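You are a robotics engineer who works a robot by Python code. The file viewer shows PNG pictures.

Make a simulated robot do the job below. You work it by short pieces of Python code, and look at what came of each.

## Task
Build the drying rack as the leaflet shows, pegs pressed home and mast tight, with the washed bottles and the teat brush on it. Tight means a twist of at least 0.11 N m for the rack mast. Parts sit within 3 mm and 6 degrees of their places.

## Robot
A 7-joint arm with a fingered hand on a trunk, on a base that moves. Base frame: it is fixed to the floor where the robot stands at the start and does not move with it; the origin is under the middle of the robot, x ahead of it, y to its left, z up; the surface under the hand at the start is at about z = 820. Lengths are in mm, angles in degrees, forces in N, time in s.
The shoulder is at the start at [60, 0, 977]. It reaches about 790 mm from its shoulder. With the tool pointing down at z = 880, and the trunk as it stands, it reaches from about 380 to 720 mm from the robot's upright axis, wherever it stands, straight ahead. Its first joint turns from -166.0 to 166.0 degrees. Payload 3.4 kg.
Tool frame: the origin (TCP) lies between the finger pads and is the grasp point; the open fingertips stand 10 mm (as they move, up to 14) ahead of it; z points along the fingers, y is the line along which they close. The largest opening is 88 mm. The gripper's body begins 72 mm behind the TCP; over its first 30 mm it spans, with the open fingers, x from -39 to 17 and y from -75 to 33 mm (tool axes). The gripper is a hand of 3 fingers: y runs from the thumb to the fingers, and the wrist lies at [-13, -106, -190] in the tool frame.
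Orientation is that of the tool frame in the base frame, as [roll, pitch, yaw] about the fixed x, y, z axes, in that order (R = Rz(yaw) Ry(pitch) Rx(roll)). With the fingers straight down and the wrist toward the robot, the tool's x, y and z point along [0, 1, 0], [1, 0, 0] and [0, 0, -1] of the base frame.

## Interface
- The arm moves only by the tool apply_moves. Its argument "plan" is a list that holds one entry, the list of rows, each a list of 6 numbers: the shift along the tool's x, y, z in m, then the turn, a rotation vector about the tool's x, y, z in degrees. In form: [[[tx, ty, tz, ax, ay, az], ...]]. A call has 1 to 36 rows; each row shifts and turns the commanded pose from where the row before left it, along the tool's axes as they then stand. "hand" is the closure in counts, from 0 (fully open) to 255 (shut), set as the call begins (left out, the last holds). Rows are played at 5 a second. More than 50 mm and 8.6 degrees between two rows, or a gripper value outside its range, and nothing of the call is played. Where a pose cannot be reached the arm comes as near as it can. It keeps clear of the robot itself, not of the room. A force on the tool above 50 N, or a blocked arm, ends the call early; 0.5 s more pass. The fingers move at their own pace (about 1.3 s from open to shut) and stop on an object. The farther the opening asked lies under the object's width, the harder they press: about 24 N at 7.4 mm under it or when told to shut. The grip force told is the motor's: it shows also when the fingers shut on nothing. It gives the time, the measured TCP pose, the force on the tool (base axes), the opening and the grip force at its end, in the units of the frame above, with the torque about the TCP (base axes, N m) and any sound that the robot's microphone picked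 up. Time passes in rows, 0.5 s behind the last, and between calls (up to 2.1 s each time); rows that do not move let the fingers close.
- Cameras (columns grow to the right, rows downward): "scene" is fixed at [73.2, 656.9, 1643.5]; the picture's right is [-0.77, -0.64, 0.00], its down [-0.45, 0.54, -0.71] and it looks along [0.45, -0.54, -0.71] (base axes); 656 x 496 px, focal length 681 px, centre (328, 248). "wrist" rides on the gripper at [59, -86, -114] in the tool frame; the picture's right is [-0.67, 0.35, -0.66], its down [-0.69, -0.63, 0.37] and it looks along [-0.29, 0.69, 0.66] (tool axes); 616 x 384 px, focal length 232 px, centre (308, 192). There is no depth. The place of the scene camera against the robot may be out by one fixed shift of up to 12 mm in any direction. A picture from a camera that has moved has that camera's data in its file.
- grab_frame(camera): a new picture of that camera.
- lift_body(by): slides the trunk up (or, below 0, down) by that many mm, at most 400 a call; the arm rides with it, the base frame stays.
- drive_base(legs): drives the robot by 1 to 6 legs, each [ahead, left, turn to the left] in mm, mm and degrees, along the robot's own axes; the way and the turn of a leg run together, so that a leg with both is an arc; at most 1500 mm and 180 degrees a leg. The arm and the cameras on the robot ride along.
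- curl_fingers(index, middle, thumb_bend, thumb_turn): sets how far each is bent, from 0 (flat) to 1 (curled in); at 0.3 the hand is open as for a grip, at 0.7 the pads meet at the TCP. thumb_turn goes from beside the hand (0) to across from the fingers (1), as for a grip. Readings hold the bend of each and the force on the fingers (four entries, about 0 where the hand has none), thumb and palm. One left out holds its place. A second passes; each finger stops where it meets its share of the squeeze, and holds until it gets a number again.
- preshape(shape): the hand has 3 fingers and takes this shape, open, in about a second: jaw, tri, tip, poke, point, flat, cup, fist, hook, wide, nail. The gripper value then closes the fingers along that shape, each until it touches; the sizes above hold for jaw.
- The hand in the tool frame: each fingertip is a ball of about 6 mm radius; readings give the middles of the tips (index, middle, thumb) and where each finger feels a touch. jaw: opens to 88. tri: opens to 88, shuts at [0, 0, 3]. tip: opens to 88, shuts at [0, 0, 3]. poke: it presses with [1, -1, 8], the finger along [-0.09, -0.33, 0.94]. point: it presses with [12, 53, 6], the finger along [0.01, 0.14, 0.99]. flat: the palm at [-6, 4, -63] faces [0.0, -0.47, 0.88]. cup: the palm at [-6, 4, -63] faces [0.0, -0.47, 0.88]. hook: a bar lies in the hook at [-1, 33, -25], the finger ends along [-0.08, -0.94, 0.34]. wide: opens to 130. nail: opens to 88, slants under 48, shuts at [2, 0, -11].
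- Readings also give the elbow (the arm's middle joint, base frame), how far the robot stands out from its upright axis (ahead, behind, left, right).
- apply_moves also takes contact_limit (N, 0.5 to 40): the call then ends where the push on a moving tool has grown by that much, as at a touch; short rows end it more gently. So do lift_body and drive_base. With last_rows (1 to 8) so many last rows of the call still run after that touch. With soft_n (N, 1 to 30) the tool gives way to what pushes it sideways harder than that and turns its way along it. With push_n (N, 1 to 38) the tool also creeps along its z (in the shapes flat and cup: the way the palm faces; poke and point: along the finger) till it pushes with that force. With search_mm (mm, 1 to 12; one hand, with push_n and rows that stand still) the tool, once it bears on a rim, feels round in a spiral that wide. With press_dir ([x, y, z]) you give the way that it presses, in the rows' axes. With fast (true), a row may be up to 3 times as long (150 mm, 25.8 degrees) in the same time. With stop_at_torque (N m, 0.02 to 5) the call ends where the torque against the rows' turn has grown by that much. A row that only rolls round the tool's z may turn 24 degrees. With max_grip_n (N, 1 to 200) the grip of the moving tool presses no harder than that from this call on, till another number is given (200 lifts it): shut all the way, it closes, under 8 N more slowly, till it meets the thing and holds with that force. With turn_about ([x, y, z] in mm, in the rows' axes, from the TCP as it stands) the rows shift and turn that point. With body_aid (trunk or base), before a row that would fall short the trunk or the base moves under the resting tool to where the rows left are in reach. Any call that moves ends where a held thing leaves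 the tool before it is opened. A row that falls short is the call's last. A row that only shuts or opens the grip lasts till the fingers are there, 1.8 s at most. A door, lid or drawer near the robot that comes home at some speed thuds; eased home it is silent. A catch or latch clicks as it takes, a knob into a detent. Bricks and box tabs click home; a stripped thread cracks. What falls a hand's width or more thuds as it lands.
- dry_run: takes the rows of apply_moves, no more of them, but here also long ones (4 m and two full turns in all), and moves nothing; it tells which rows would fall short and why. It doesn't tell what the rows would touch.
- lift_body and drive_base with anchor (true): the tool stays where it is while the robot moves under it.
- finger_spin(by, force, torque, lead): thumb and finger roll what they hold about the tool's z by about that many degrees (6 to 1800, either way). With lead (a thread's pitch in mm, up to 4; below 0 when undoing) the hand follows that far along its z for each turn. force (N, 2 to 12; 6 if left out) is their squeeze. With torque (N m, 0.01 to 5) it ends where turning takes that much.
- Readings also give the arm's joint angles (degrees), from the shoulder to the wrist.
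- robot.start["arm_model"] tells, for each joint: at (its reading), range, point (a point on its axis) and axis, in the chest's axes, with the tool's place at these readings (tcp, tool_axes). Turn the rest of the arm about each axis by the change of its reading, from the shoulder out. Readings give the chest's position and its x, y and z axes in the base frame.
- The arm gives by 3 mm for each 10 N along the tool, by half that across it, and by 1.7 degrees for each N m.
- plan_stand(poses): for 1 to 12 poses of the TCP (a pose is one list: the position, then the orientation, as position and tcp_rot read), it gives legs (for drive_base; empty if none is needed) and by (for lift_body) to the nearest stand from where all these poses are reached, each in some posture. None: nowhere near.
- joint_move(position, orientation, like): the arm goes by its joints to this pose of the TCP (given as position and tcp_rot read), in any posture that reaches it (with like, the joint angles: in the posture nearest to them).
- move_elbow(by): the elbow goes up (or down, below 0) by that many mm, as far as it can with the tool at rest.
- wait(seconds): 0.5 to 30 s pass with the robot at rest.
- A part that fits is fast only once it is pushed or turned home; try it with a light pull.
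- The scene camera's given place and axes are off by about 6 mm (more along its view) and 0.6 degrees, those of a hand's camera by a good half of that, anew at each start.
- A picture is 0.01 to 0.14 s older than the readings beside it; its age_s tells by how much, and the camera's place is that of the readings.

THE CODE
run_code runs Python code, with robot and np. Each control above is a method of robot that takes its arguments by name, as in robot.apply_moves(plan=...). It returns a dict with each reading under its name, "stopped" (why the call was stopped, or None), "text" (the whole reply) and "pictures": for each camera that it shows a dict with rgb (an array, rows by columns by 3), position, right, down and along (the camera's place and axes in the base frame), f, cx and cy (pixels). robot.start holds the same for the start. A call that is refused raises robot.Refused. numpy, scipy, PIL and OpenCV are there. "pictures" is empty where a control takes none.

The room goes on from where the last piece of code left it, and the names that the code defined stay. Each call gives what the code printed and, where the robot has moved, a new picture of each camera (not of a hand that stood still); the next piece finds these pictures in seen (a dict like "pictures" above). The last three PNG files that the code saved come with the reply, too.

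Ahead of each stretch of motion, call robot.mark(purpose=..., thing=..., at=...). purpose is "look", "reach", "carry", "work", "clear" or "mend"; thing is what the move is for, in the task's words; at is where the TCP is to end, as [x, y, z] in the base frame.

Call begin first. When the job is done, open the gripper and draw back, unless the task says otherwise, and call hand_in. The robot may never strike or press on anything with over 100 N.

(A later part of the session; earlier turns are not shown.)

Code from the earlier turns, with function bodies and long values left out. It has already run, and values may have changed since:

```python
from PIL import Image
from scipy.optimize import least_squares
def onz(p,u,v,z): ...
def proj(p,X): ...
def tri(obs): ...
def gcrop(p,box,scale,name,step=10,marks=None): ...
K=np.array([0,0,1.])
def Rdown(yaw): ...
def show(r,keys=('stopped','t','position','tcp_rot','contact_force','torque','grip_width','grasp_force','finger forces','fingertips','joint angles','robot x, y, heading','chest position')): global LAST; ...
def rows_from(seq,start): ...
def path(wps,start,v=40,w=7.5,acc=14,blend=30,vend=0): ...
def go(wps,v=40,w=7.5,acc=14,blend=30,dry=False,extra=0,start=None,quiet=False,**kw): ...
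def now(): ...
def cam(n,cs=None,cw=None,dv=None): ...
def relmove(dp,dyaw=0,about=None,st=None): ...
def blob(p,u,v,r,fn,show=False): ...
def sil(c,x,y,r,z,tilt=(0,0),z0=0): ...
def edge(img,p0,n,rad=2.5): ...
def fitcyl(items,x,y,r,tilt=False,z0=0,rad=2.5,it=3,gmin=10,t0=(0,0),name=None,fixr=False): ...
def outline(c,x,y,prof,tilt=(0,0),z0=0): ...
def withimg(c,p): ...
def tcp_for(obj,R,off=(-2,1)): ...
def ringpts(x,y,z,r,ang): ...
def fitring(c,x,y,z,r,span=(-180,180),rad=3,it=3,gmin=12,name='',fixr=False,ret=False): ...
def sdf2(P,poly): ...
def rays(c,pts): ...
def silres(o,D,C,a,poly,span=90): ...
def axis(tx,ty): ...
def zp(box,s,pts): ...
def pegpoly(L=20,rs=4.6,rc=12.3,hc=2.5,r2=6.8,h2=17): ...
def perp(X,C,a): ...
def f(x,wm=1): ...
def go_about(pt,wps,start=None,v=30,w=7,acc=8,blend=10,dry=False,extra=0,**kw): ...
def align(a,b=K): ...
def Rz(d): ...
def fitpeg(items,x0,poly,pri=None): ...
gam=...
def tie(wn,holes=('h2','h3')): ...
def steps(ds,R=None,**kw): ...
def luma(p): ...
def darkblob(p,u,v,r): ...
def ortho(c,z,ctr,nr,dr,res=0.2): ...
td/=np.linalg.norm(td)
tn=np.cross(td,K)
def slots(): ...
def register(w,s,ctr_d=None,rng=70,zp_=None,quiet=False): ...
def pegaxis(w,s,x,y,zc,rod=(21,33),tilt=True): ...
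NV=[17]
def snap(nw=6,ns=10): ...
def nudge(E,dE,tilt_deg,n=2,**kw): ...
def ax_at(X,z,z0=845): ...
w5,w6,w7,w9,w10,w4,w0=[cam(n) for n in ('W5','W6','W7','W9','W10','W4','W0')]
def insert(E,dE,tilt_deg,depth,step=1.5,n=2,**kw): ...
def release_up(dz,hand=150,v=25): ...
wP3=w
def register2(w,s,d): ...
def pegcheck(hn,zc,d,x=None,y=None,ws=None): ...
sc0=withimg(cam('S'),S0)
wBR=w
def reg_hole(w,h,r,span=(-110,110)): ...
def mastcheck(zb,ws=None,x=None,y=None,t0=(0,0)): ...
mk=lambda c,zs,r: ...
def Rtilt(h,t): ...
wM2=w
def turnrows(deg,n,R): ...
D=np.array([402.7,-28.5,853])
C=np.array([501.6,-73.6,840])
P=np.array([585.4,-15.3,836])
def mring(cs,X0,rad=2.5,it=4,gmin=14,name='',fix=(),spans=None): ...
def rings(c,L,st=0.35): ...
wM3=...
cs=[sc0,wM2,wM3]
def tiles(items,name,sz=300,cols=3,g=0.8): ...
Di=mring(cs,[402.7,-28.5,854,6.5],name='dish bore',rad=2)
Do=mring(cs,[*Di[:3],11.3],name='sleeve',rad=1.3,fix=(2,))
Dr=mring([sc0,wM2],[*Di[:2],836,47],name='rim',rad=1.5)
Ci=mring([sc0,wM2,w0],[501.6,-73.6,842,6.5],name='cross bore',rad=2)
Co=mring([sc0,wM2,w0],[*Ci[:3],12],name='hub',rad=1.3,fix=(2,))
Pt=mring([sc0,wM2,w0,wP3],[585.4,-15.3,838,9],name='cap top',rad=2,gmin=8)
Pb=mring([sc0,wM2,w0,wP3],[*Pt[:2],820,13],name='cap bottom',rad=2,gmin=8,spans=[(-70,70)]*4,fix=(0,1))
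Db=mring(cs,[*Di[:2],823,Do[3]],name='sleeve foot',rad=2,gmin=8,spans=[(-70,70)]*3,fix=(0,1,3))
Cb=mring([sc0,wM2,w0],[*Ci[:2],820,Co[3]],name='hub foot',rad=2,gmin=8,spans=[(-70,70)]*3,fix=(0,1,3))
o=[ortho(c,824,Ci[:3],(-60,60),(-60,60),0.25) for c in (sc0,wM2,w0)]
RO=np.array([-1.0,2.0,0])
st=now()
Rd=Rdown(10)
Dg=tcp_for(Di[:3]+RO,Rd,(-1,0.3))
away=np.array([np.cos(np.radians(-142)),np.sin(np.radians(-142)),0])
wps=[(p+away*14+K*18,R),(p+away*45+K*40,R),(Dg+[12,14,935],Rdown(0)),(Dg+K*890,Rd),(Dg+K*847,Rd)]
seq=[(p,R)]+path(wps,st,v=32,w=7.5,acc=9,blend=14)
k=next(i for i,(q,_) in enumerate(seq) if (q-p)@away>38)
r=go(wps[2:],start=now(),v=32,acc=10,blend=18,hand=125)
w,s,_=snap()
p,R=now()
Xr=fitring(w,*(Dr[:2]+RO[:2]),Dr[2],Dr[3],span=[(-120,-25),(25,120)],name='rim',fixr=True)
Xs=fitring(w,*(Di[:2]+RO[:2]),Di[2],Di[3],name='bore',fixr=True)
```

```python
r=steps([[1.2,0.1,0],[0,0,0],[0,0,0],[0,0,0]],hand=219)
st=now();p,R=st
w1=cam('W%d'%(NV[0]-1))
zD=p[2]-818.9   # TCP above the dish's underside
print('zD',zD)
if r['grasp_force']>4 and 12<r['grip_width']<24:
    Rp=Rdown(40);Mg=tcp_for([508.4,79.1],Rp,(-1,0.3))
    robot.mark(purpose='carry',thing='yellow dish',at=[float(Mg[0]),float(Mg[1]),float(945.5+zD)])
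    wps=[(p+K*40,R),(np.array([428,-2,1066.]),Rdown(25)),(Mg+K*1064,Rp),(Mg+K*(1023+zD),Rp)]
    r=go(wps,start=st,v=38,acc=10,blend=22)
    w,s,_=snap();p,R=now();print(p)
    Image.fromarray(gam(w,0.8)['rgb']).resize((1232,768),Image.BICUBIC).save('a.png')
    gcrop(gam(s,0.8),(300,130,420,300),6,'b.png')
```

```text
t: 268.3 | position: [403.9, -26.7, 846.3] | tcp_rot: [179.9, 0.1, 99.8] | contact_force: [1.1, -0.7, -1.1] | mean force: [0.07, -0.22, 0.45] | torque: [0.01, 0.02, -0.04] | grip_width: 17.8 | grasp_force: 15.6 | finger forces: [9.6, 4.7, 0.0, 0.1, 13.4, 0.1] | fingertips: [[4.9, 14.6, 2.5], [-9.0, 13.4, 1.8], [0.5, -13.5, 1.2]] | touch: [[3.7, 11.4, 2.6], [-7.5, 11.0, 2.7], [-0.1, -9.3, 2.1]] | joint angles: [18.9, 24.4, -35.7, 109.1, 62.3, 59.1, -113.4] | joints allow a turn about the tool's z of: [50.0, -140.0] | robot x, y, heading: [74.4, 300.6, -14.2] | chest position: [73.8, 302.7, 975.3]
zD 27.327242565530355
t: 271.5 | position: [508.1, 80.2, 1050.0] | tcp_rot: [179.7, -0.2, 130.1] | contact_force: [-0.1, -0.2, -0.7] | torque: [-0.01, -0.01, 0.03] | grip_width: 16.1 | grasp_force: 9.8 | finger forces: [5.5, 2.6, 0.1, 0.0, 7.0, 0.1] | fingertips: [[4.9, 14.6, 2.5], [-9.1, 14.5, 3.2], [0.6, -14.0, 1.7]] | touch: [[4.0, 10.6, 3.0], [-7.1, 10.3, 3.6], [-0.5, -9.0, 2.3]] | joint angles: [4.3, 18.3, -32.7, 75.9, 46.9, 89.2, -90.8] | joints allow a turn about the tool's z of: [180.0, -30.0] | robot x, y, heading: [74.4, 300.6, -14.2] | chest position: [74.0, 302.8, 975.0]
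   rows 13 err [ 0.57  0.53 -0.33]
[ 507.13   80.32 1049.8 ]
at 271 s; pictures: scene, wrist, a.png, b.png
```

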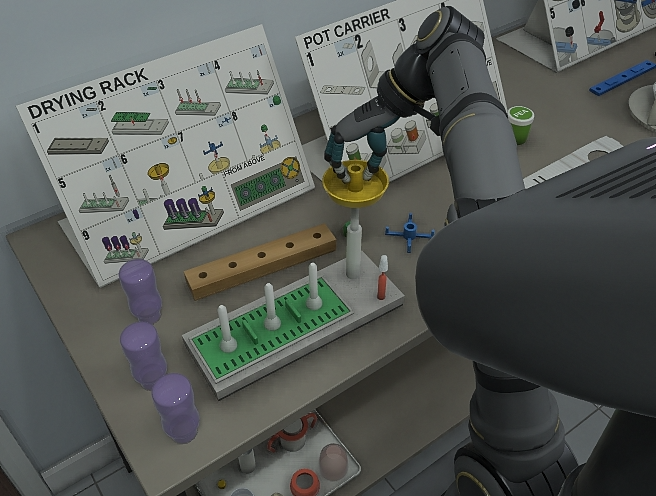

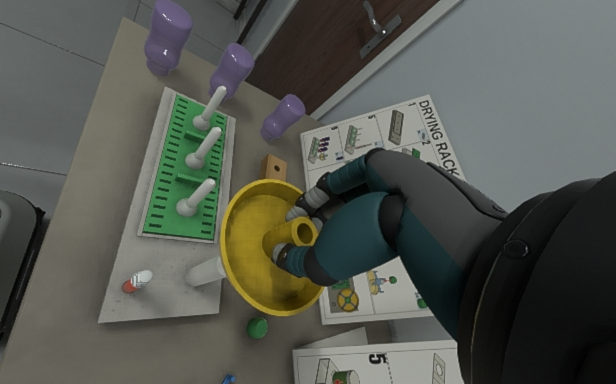

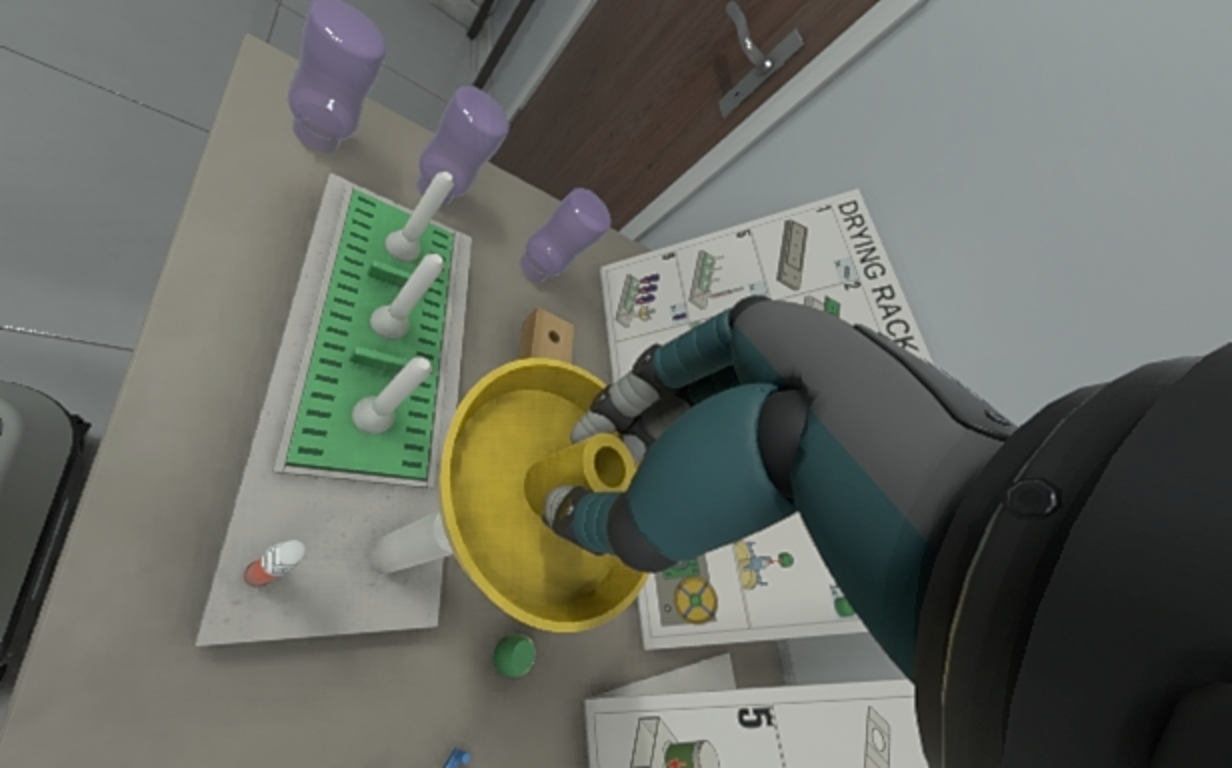

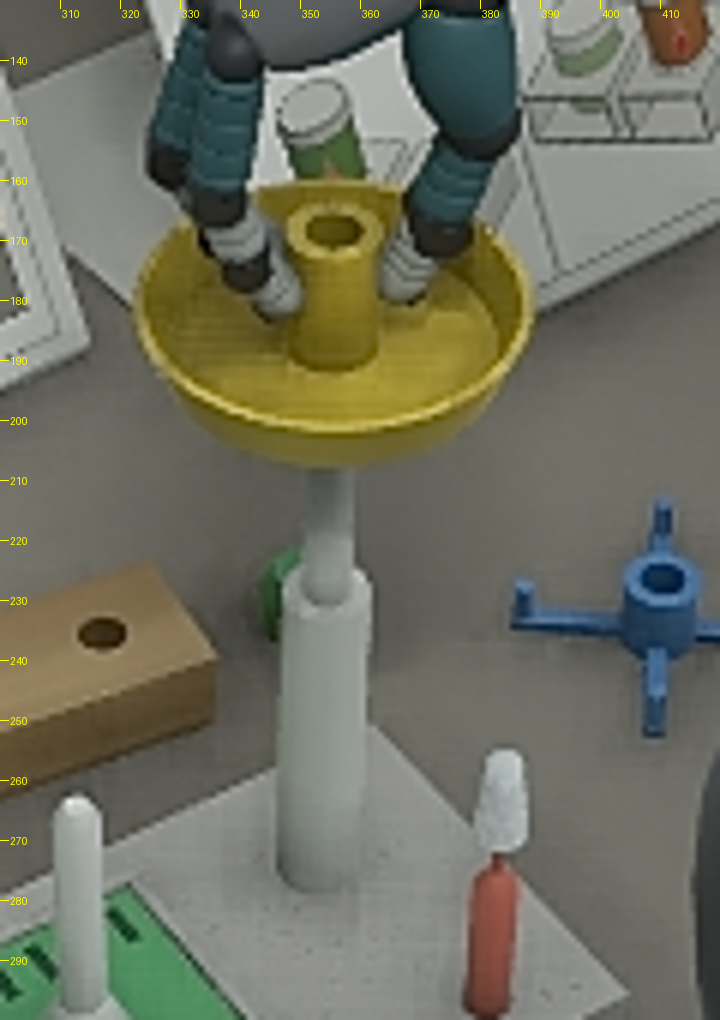

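```python
w=register2(w,s,-72);wD=w;sD=s
def rpts(X,dz,r,ang):
    a=np.array([X[3],X[4],1.]);a/=np.linalg.norm(a);e1=np.cross([0,1,0],a);e1/=np.linalg.norm(e1);e2=np.cross(a,e1)
    return X[:3]+a*dz+r*(np.cos(ang)[:,None]*e1+np.sin(ang)[:,None]*e2)
def fitrev(items,X0,rad=2.5,it=4,gmin=12,name='',pri=(.02,.02,.02,3,3)):
    """items: (cam,dz,r,spans)"""
    X=np.array(X0,float)
    for k in range(it):
        E=[]
        for c,dz,rr,sp in items:
            img=c['rgb'].astype(float);d=np.array(c['position'])[:2]-X[:2];a0=np.arctan2(d[1],d[0])
            ang=np.concatenate([a0+np.radians(np.arange(a,b+.1,6)) for a,b in sp])
            A=proj(c,rpts(X,dz,rr,ang));B=proj(c,rpts(X,dz,rr,ang+.02));e=[]
            for i in range(len(ang)):
                if not(3<A[i,0]<img.shape[1]-3 and 3<A[i,1]<img.shape[0]-3): continue
                t=B[i]-A[i];t/=np.linalg.norm(t);n=np.array([-t[1],t[0]]);o,g=edge(img,A[i],n,rad if k==0 else min(rad,1.2))
                if g>gmin:e.append((ang[i],*(A[i]+o*n),*n))
            E.append(np.array(e).reshape(-1,5))
        f=lambda v:np.concatenate([((proj(c,rpts(v,dz,rr,e[:,0]))-e[:,1:3])*e[:,3:]).sum(1) for (c,dz,rr,_),e in zip(items,E) if len(e)]+[(v-X0)*pri])
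        r=least_squares(f,X,loss='soft_l1',f_scale=0.3,x_scale=[1,1,1,.02,.02]);X=r.x
    print(name,X[:3],'tilt',np.degrees(X[3:]),'n',[len(e) for e in E],'rms %.2f'%np.sqrt(np.mean(r.fun**2)));return X
def revmarks(c,X,L,st=.3): return [q for dz,r in L for q in proj(c,rpts(X,dz,r,np.arange(0,6.28,st)))]
full=[(-180,174)]
Xm=fitcyl([(w,852,895),(s,850,940),(s,952,975,-5.1)],509.8,77.3,11.1,tilt=True,z0=845,rad=3,it=4,gmin=6,name='mast')
Xm0=fitcyl([(w,852,895),(s,850,940),(s,952,975,-5.1)],509.8,77.3,11.1,rad=3,it=4,gmin=6,name='mast plumb')
bo=mring([w,s],[509.5,77.5,1057.5,6.45],name='bore',rad=2.5)
Xd=fitrev([(w,34.8,6.45,full),(s,34.8,6.45,full),(w,14.2,46.7,[(-140,-20),(0,100)]),(s,14.2,46.7,[(-100,100)])],[bo[0],bo[1],bo[2]-34.8,0,0],rad=1.5,name='dish')
print('mast top',ax_at(Xm,1015),'offset',Xd[:2]-ax_at(Xm,1015)[:2],Xd[:2]-Xm0[:2])
L=[(34.8,6.45),(14.2,46.7),(1.6,11.1)]
tiles([(c,Xd[:3]+K*10,55,revmarks(c,Xd,L)) for c in (w,s)],'a.png',sz=700,cols=2)
```

```text
coarse [-1.2   1.97  0.  ] 0.94
registered on 13 slots [ 0.01  0.19 -0.19  0.    0.01 -0.01] rms px 0.11
registered on 13 slots [-0.02  0.04 -0.06  0.01  0.01  0.  ] rms px 0.11
mast [510.01  77.03  11.12] tilt [-0.59 -0.06] n 152 rms 0.30
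mast plumb [509.35  76.97  11.14] tilt [0. 0.] n 152 rms 0.35
bore [ 509.13   77.82 1058.9     6.58] n [45, 45] rms 0.11
dish [ 510.04   78.28 1023.7 ] tilt [-0.71 -0.92] n [60, 60, 38, 34] rms 0.40
mast top [ 508.28   76.86 1015.  ] offset [1.76 1.42] [0.69 1.31]
at 271 s; pictures: a.png
```

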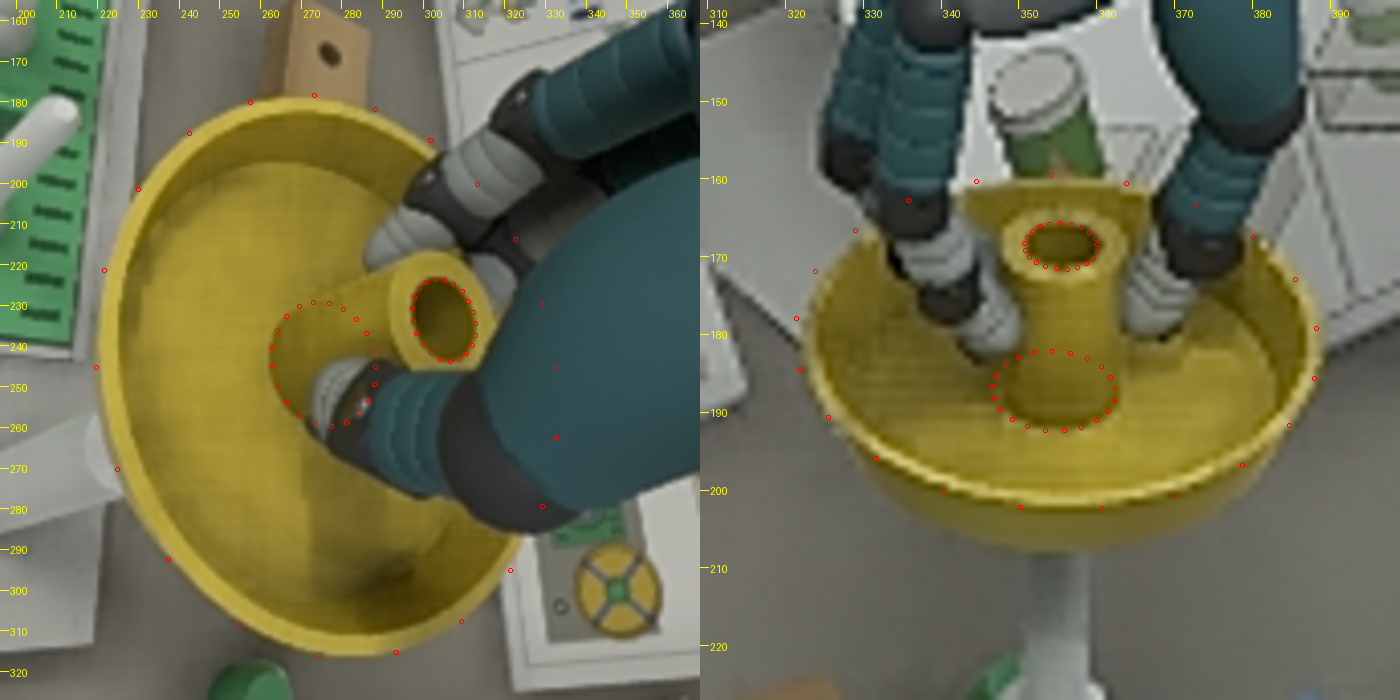

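```python
p0=now()[0]
r=steps([[-0.8,-1.3,-2],[0,0,-3],[0,0,-3],[0,0,-3],[0,0,-3],[0,0,-4]]+[[0,0,-5]]*11+[[0,0,-3],[0,0,-2],[0,0,-1.5],[0,0,-1.5]],contact_limit=4)
p,R=now();print(p-p0,'dish underside',1023.7+p[2]-p0[2])
w,s,_=snap()
gcrop(gam(s,0.8),(300,150,420,300),6,'b.png')
```

```text
t: 276.3 | position: [507.0, 79.2, 972.8] | tcp_rot: [179.8, -0.2, 130.0] | contact_force: [0.1, -0.5, 1.6] | torque: [-0.01, -0.03, -0.02] | grip_width: 16.5 | grasp_force: 9.2 | finger forces: [5.4, 3.1, 0.0, 0.0, 7.0, 0.0] | fingertips: [[4.9, 14.6, 2.5], [-9.3, 12.8, 2.5], [0.6, -14.0, 1.7]] | touch: [[4.4, 10.2, 3.2], [-6.9, 10.4, 3.3], [-0.1, -10.4, 1.5]] | joint angles: [4.5, 19.3, -31.0, 88.8, 48.2, 78.7, -99.9] | joints allow a turn about the tool's z of: [210.0, -60.0] | robot x, y, heading: [74.4, 300.6, -14.2] | chest position: [73.9, 302.9, 975.0] | stopped in row 21: the force on the tool changed by as much as was asked; the commanded pose now lies on the row's line, as far along as the tool got
[ -0.47  -1.87 -77.49] dish underside 946.2140324689021
at 276 s; pictures: scene, wrist, b.png
```

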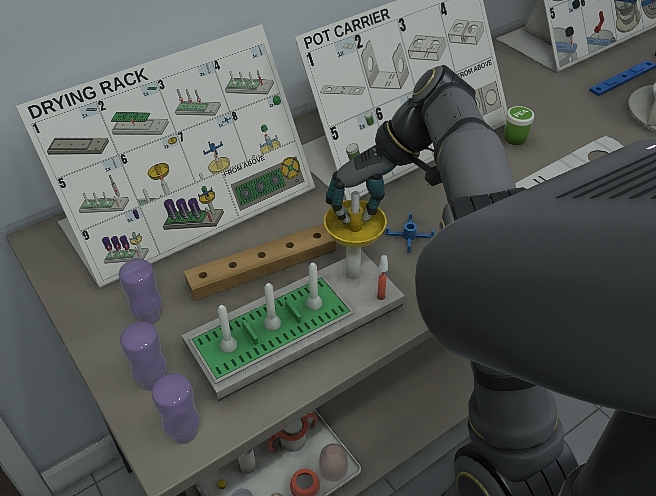

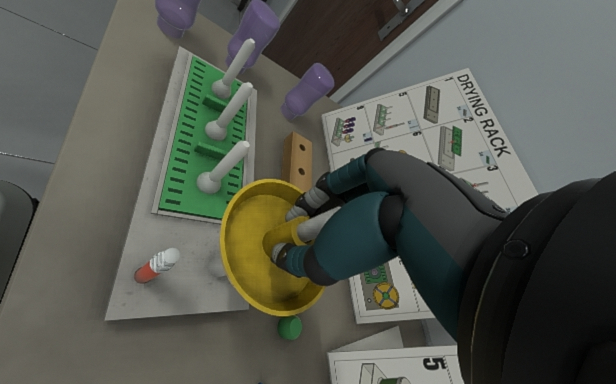

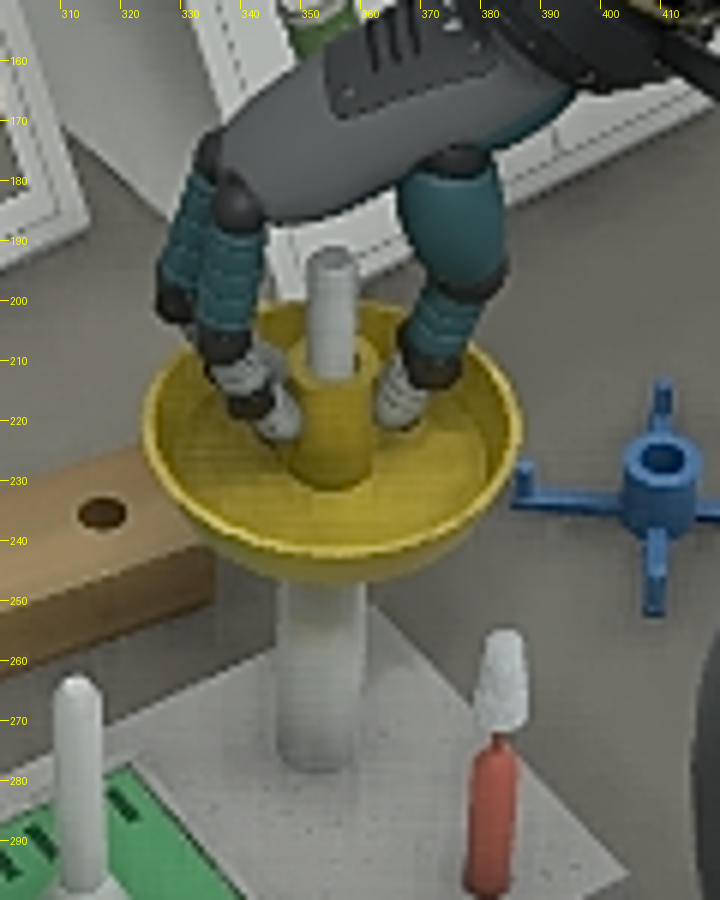

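```python
Pdish=p.copy()
st=now();p,R=st
Rc=Rdown(58);Cg=tcp_for(Ci[:3]+[-0.5,2,0],Rc,(-1,0.3))
wps1=[(p+K*62,R)]
wps2=[(np.array([505,-10,1032.]),Rdown(48)),(Cg+K*960,Rc),(Cg+K*838.5,Rc)]
go(wps1+wps2,start=st,dry=True)
robot.mark(purpose='clear',thing='yellow dish',at=list(map(float,p+K*62)))
release_up(60,hand=145)
robot.mark(purpose='reach',thing='blue cross',at=list(map(float,Cg+K*838.5)))
r=go(wps2,start=now(),v=36,acc=10,blend=25,hand=145)
w,s,_=snap();p,R=now();print(p,Cg)
Xs=fitring(w,*(Ci[:2]+RO[:2]),Ci[2],Ci[3],name='bore',fixr=True);print(R.T@(np.r_[Xs[:2],p[2]]-p))
tiles([(w,Ci[:3],60,rings(w,[(*Xs[:2],Ci[2],Ci[3])])),(s,Ci[:3],60,[])],'a.png',sz=700,cols=2)
```

```text
12 would fall short: row 8 (row 8: the arm is stretched; short by 24.0 mm and 2.0 degrees; another posture of the arm reaches the last pose; with body_aid the robot looks for a place from which the rows are in reach)
fingertips at the last pose, as now bent (base frame): [[506.0, -56.0, 836.0], [517.0, -64.0, 836.0], [494.0, -82.0, 837.0]]
t: 278.9 | position: [506.7, 78.6, 1031.6] | tcp_rot: [179.9, -0.2, 130.0] | contact_force: [0.0, -0.2, -0.1] | torque: [-0.03, -0.01, 0.02] | grip_width: 37.3 | grasp_force: 0.0 | finger forces: [0.0, 0.1, 0.1, 0.1, 0.0, 0.0] | fingertips: [[4.4, 24.6, 4.0], [-10.0, 24.8, 3.0], [0.1, -25.0, 1.6]] | joint angles: [5.3, 18.0, -31.0, 79.3, 46.4, 86.3, -92.8] | joints allow a turn about the tool's z of: [190.0, -40.0] | robot x, y, heading: [74.4, 300.6, -14.2] | chest position: [73.9, 302.8, 975.0]
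t: 281.3 | position: [499.5, -57.0, 974.4] | tcp_rot: [-180.0, -0.2, 145.8] | contact_force: [0.0, 0.3, -0.4] | torque: [-0.01, -0.01, 0.01] | grip_width: 37.3 | grasp_force: 0.1 | finger forces: [0.0, 0.1, 0.0, 0.0, 0.1, 0.0] | fingertips: [[4.4, 24.6, 4.0], [-10.0, 24.8, 3.0], [0.1, -25.0, 1.6]] | joint angles: [35.6, 61.6, -23.7, 18.3, 58.0, 112.9, -101.5] | out of reach, approached as far as the arm can: row 7 (row 7: joint 6 at its end (1 is at the shoulder); short by 23.0 mm and 2.0 degrees) | joints allow a turn about the tool's z of: [210.0, 0.0] | robot x, y, heading: [74.4, 300.6, -14.2] | chest position: [74.0, 302.4, 975.0]
   rows 12 err [ -2.05  13.72 135.9 ]
[499.82 -56.71 974.92] [501.55 -70.72   0.  ]
bore [503.84 -72.34   6.35] n 61 rms 0.17
[-12.13 -10.65  -0.03]
at 281 s; pictures: scene, wrist, a.png
```

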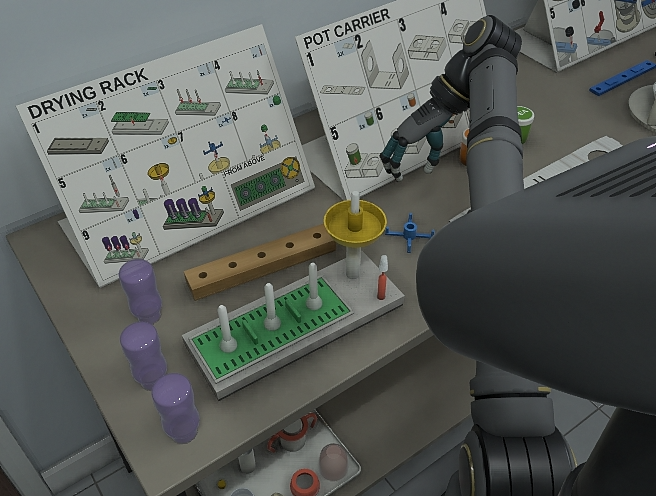

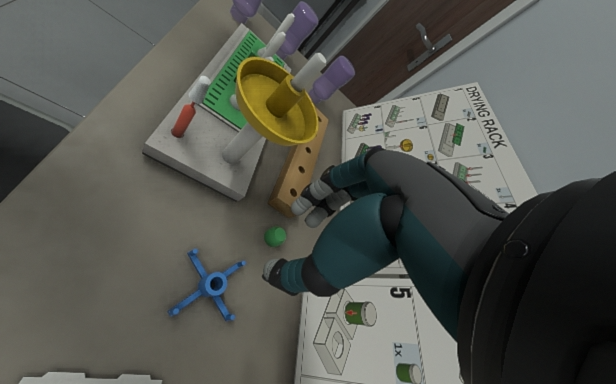

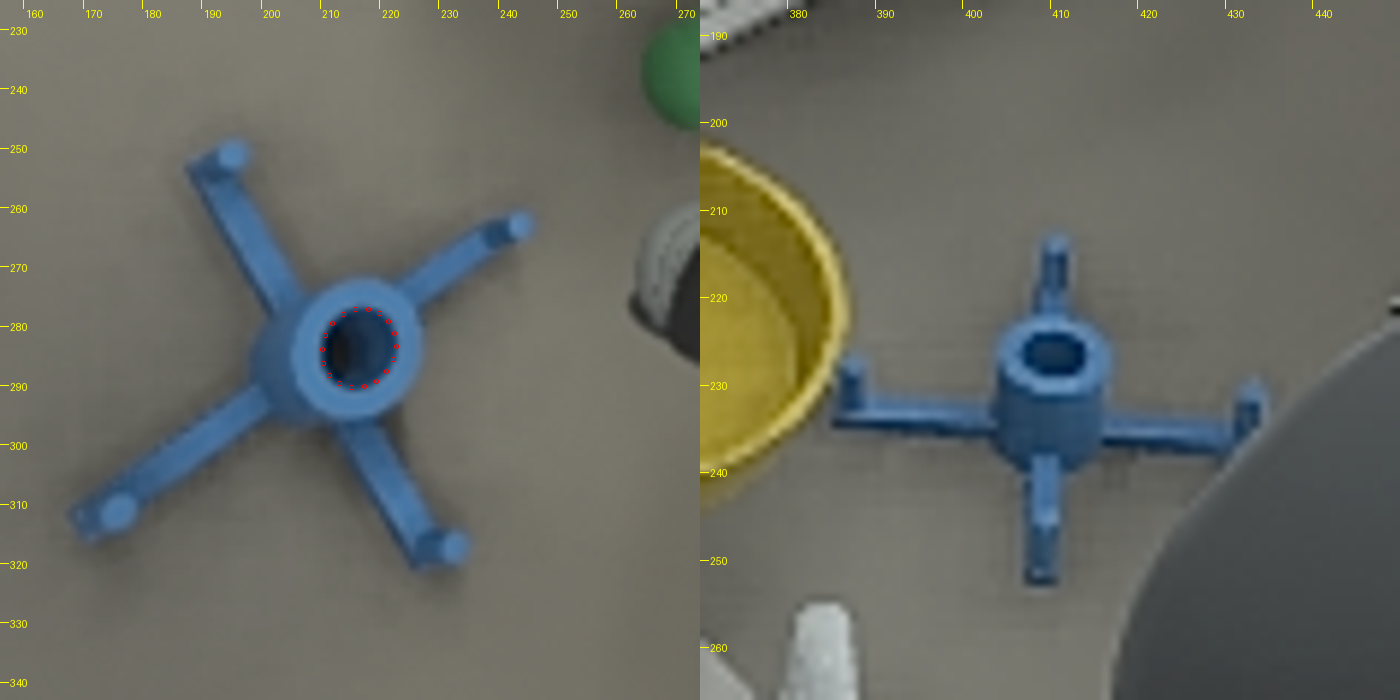

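```python
wC=w
hk=np.array([onz(w,*uv,835) for uv in ((195,251.2),(243.3,263),(232.7,317.3),(175.8,311.3))])
print(hk,hk.mean(0));yawC=np.mean([np.degrees(np.arctan2(*(hk[i]-hk[i+2])[1::-1]))%90 for i in (0,1)]);print([np.degrees(np.arctan2(*(hk[i]-hk[i+2])[1::-1])) for i in (0,1)],np.linalg.norm(hk[0]-hk[2]),yawC)
print('cap',fitring(w,*(Pt[:2]+[0,1]),Pt[2],Pt[3],fixr=True,gmin=8))
Rc=Rdown(10);Cg=tcp_for([503.3,-71.8],Rc,(-1,0.3))
wps=[(Cg+K*880,Rc),(Cg+K*838.5,Rc)]
go(wps,start=now(),dry=True)
Rp=Rdown(4);Mg=tcp_for([507.7,78.4],Rp,(-1,0.3))
go(wps+[(Cg+K*880,Rc),(Cg+K*1045,Rp),(Mg+K*1048,Rp),(Mg+K*1000,Rp)],start=now(),dry=True)
```

```text
[[ 481.87  -39.47  835.  ]
 [ 536.11  -50.57  835.  ]
 [ 525.43 -105.17  835.  ]
 [ 470.77  -93.86  835.  ]] [503.55 -72.27 835.  ]
[np.float64(123.54633337305945), np.float64(33.51868810791779)] 78.83236438455872 33.53251074048862
 [587.5  -13.2    9.17] n 61 rms 0.21
cap [587.5  -13.2    9.17]
10 every row is in reach
fingertips at the last pose, as now bent (base frame): [[529.0, -60.0, 834.0], [532.0, -75.0, 835.0], [481.0, -74.0, 836.0]]
20 every row is in reach
fingertips at the last pose, as now bent (base frame): [[534.0, 88.0, 996.0], [535.0, 73.0, 997.0], [484.0, 80.0, 998.0]]
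at 281 s; pictures: scene, wrist
```

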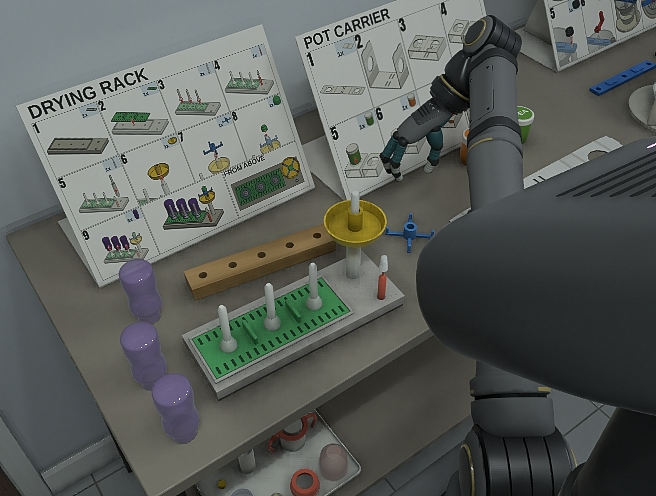

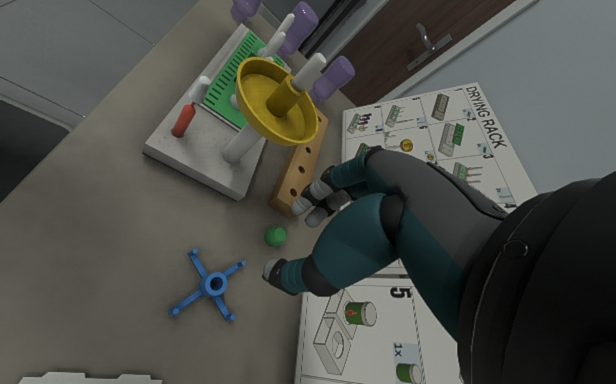

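```python
robot.mark(purpose='reach',thing='blue cross',at=list(map(float,Cg+K*838.5)))
r=go(wps,start=now(),v=32,acc=10,blend=18,hand=145)
w,s,_=snap();p,R=now();print(p,Cg)
Xs=fitring(w,503.3,-71.8,Ci[2],Ci[3],name='bore',fixr=True);print(R.T@(np.r_[Xs[:2],p[2]]-p))
tiles([(w,Ci[:3],60,rings(w,[(*Xs[:2],Ci[2],Ci[3])])),(s,Ci[:3],60,[])],'a.png',sz=700,cols=2)
```

```text
t: 284.1 | position: [506.7, -69.4, 838.7] | tcp_rot: [179.7, 0.2, 100.3] | contact_force: [0.0, 0.2, -0.3] | torque: [-0.01, -0.02, -0.03] | grip_width: 37.3 | grasp_force: 0.0 | finger forces: [0.1, 0.0, 0.0, 0.0, 0.0, 0.0] | fingertips: [[4.4, 24.6, 4.0], [-8.3, 25.8, 2.7], [0.1, -25.0, 1.6]] | joint angles: [17.1, 43.2, -34.3, 82.5, 68.2, 62.6, -101.1] | joints allow a turn about the tool's z of: [170.0, -50.0] | robot x, y, heading: [74.4, 300.6, -14.2] | chest position: [74.1, 302.6, 975.3]
   rows 11 err [3.87 1.47 0.2 ]
[506.53 -69.35 838.24] [502.83 -70.87   0.  ]
bore [502.91 -72.13   6.42] n 61 rms 0.52
[-2.1  -4.06 -0.01]
at 284 s; pictures: scene, wrist, a.png
```

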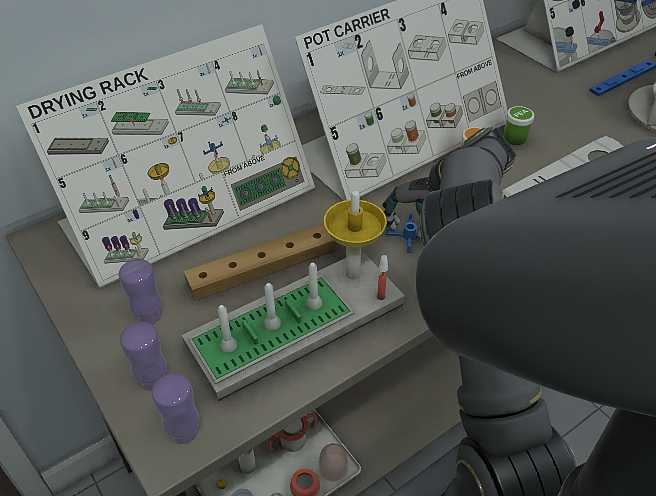

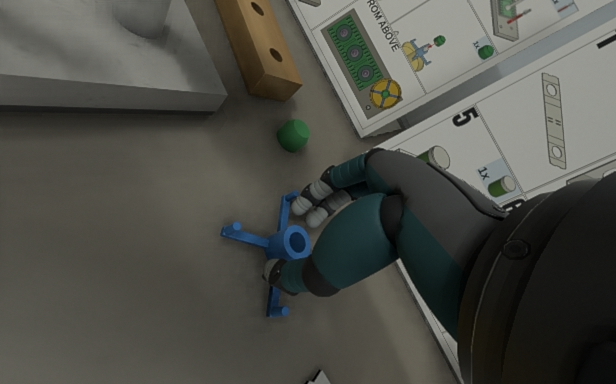

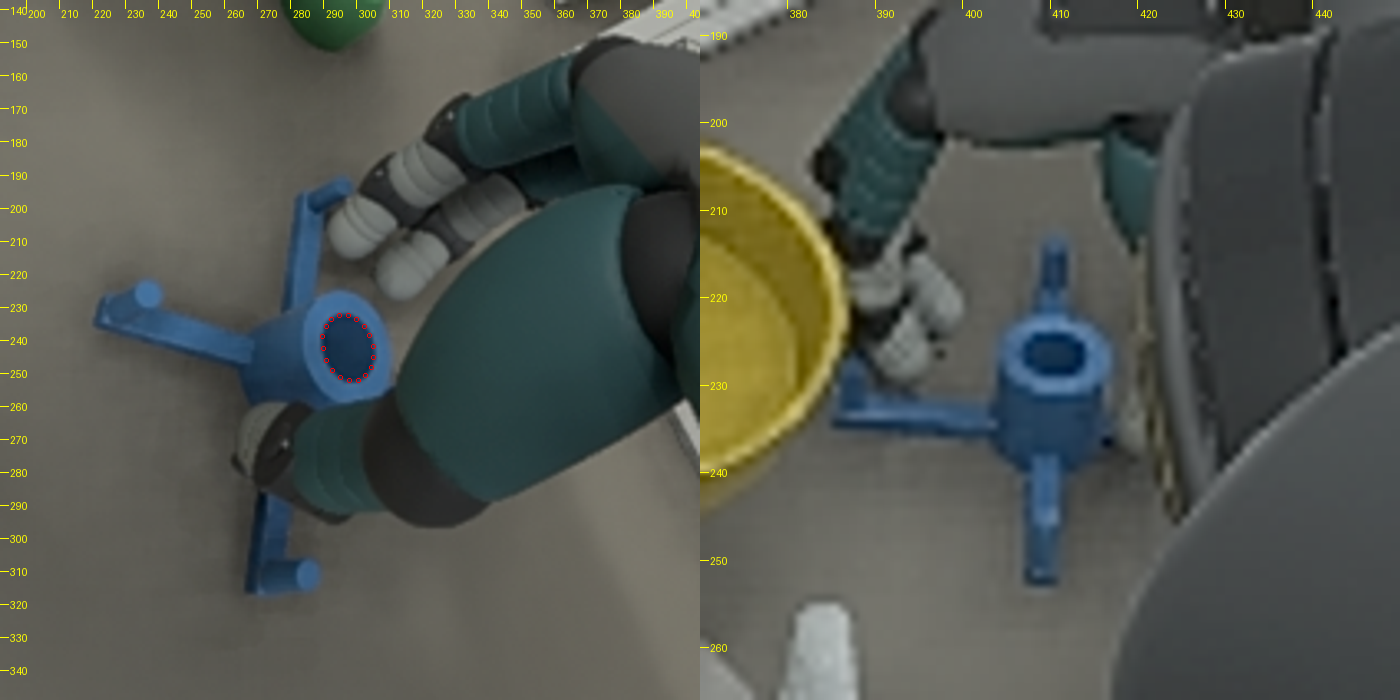

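```python
r=steps([[-3.8,-1.8,-0.5]])
r=steps([[0,0,0]]*4,hand=218)
st=now();p,R=st
zC=p[2]-819.7;print('zC',zC)
if r['grasp_force']>4 and 12<r['grip_width']<24:
    hd=np.degrees(np.arctan2(R[1,1],R[0,1]));Rp=Rdown(hd-(yawC-27));Mg=tcp_for([507.9,78.4],Rp,(-1,0.3))
    robot.mark(purpose='carry',thing='blue cross',at=[float(Mg[0]),float(Mg[1]),float(981+zC)])
    wps=[(p+K*40,R),(np.array([503,-52,1056.]),Rp),(Mg+K*1055,Rp),(Mg+K*(1022+zC),Rp)]
    r=go(wps,start=st,v=38,acc=10,blend=22)
    w,s,_=snap();p,R=now();print(p,Mg)
    Image.fromarray(gam(w,0.8)['rgb']).resize((1232,768),Image.BICUBIC).save('a.png')
    gcrop(gam(s,0.8),(300,130,420,300),6,'b.png')
```

```text
t: 284.6 | position: [503.3, -70.8, 838.4] | tcp_rot: [179.6, 0.3, 100.0] | contact_force: [-0.2, 0.2, 0.1] | torque: [-0.03, 0.01, -0.02] | grip_width: 37.3 | grasp_force: 0.1 | finger forces: [0.0, 0.0, 0.0, 0.1, 0.0, 0.0] | fingertips: [[4.4, 24.6, 4.0], [-9.9, 24.8, 3.2], [0.1, -25.0, 1.6]] | joint angles: [17.4, 43.0, -34.4, 82.9, 68.2, 62.7, -101.5] | joints allow a turn about the tool's z of: [170.0, -50.0] | robot x, y, heading: [74.4, 300.6, -14.2] | chest position: [74.1, 302.6, 975.3]
t: 286.6 | position: [503.2, -70.8, 838.4] | tcp_rot: [179.7, 0.3, 100.0] | contact_force: [1.3, 0.0, 1.0] | mean force: [0.02, -0.03, 0.17] | torque: [-0.03, 0.0, 0.01] | grip_width: 17.2 | grasp_force: 11.3 | finger forces: [7.2, 3.9, 0.0, 0.0, 10.5, 0.1] | fingertips: [[4.3, 12.4, 3.0], [-9.1, 13.4, 3.2], [-0.2, -13.7, 2.0]] | touch: [[3.8, 9.3, 3.5], [-7.0, 10.5, 3.7], [-0.3, -9.8, 2.1]] | joint angles: [17.5, 43.0, -34.4, 82.9, 68.2, 62.7, -101.5] | joints allow a turn about the tool's z of: [170.0, -50.0] | robot x, y, heading: [74.4, 300.6, -14.2] | chest position: [74.1, 302.7, 975.3]
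zC 18.257813225052132
t: 290.0 | position: [505.4, 78.8, 1039.9] | tcp_rot: [-179.9, -0.2, 94.0] | contact_force: [0.2, 0.4, -1.0] | torque: [-0.02, 0.0, -0.04] | grip_width: 15.8 | grasp_force: 12.3 | finger forces: [8.6, 4.1, 0.1, 0.0, 10.9, 0.0] | fingertips: [[4.3, 12.4, 3.0], [-10.7, 14.2, 2.6], [-0.2, -13.7, 2.0]] | touch: [[2.3, 8.3, 3.1], [-7.6, 10.7, 3.2], [-0.4, -10.7, 2.5]] | joint angles: [-13.8, 1.8, -41.2, 95.7, 31.4, 59.1, -55.9] | joints allow a turn about the tool's z of: [150.0, -70.0] | robot x, y, heading: [74.4, 300.6, -14.2] | chest position: [73.7, 304.1, 975.8]
   rows 14 err [-2.14 -0.58 -0.36]
[ 505.03   79.2  1039.34] [507.54  79.38   0.  ]
at 290 s; pictures: scene, wrist, a.png, b.png
```

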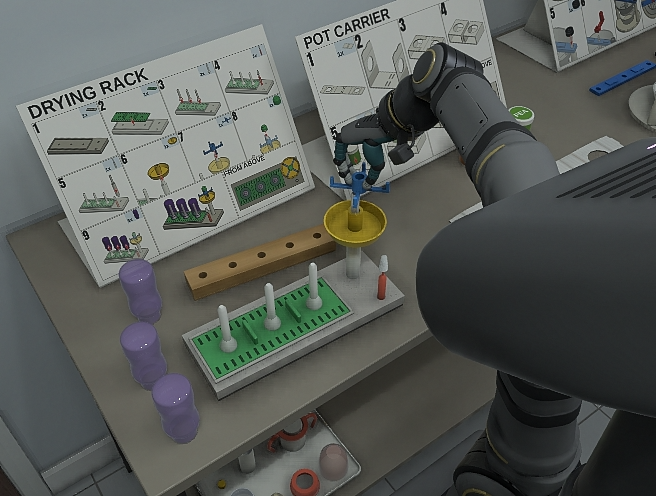

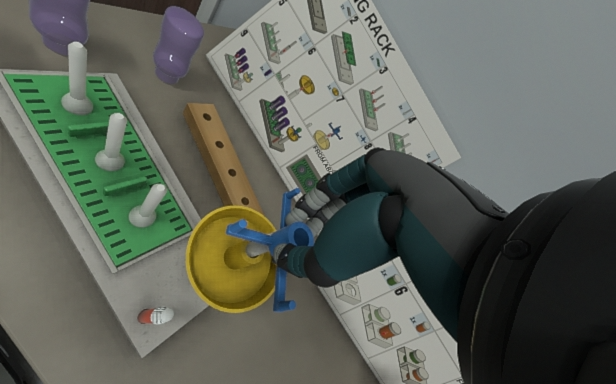

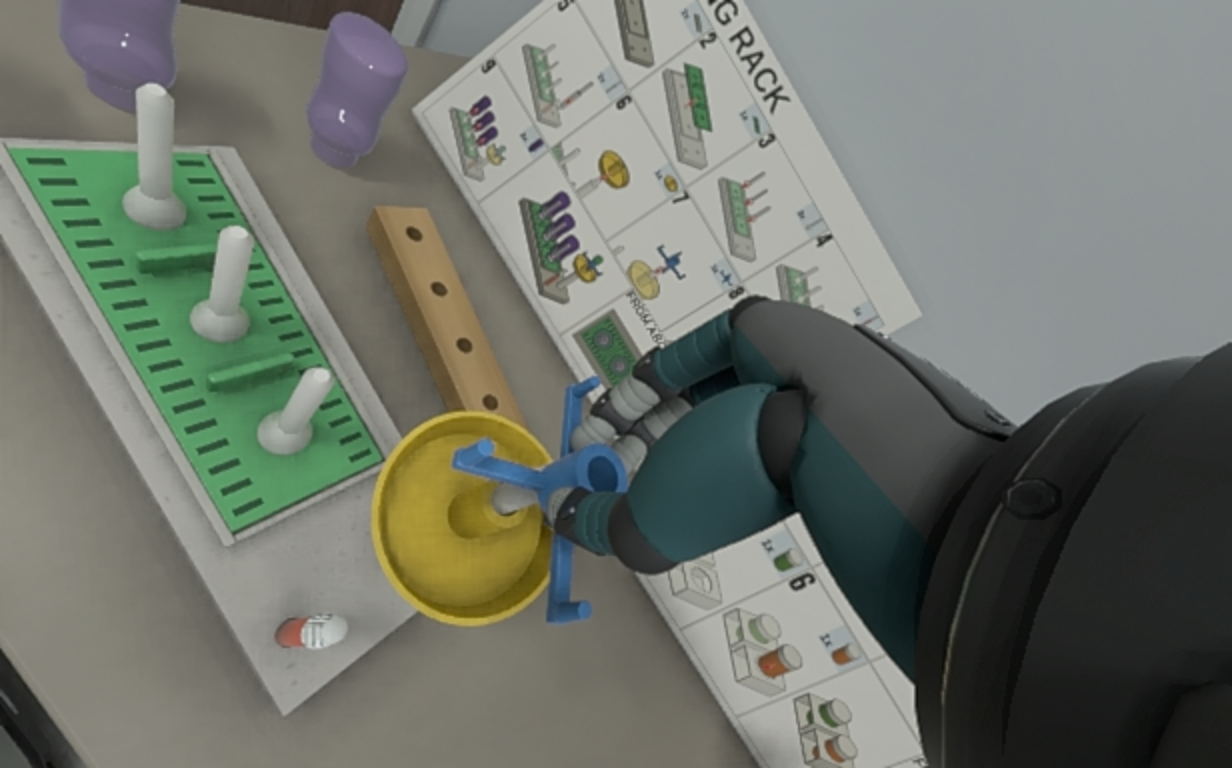

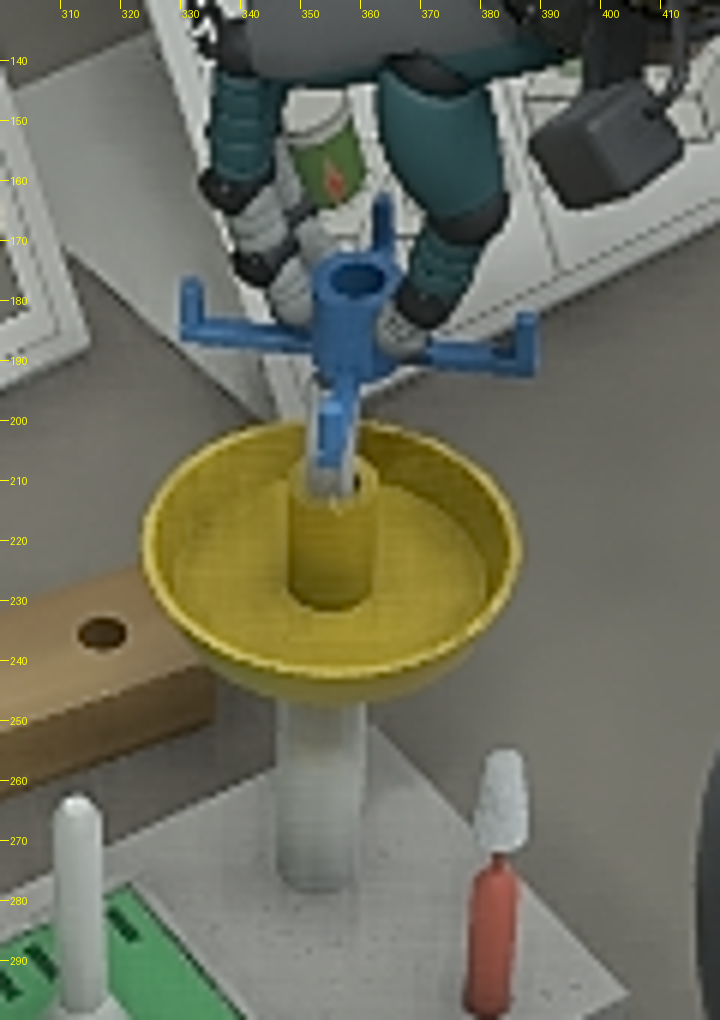

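```python
w=register2(w,s,-72);wX=w;sX=s
bo=mring([w,s],[506,77.5,1043.5,6.4],name='bore',rad=2.5)
bo2=mring([w,s],[bo[0],bo[1],p[2]+(841.7-838.0)+0.3,6.4],name='bore, z fixed',rad=1.5,fix=(2,))
rim=mring([w,s],[509,77,960,46.7],name='dish rim',rad=2,spans=[(-130,60),(-120,120)])
Xr=fitcyl([(w,984,992),(s,952-100,895,5.1)],509,77,6,rad=2,gmin=6,name='rod')
gcrop(gam(w,0.8),(215,180,325,320),7,'a.png',marks=rings(w,[bo2,rim])+outline(w,Xr[0],Xr[1],[(984,6),(995,6),(1005,6)]))
gcrop(gam(s,0.8),(320,155,400,250),11,'b.png',marks=rings(s,[bo2,rim,(509,77,1015,4.5)]))
```

```text
coarse [-0.41  1.97  0.  ] 0.96
registered on 12 slots [ 0.55  0.15 -0.62 -0.02  0.01  0.05] rms px 0.12
registered on 12 slots [ 0.13  0.07 -0.14 -0.01  0.    0.03] rms px 0.12
bore [ 500.8    80.13 1051.73    7.4 ] n [41, 45] rms 0.66
bore, z fixed [ 499.51   82.87 1043.34    6.01] n [33, 34] rms 0.67
dish rim [509.05  76.79 960.31  46.01] n [24, 31] rms 0.42
rod [508.85  78.12   6.33] tilt [0. 0.] n 50 rms 0.52
at 290 s; pictures: a.png, b.png
```

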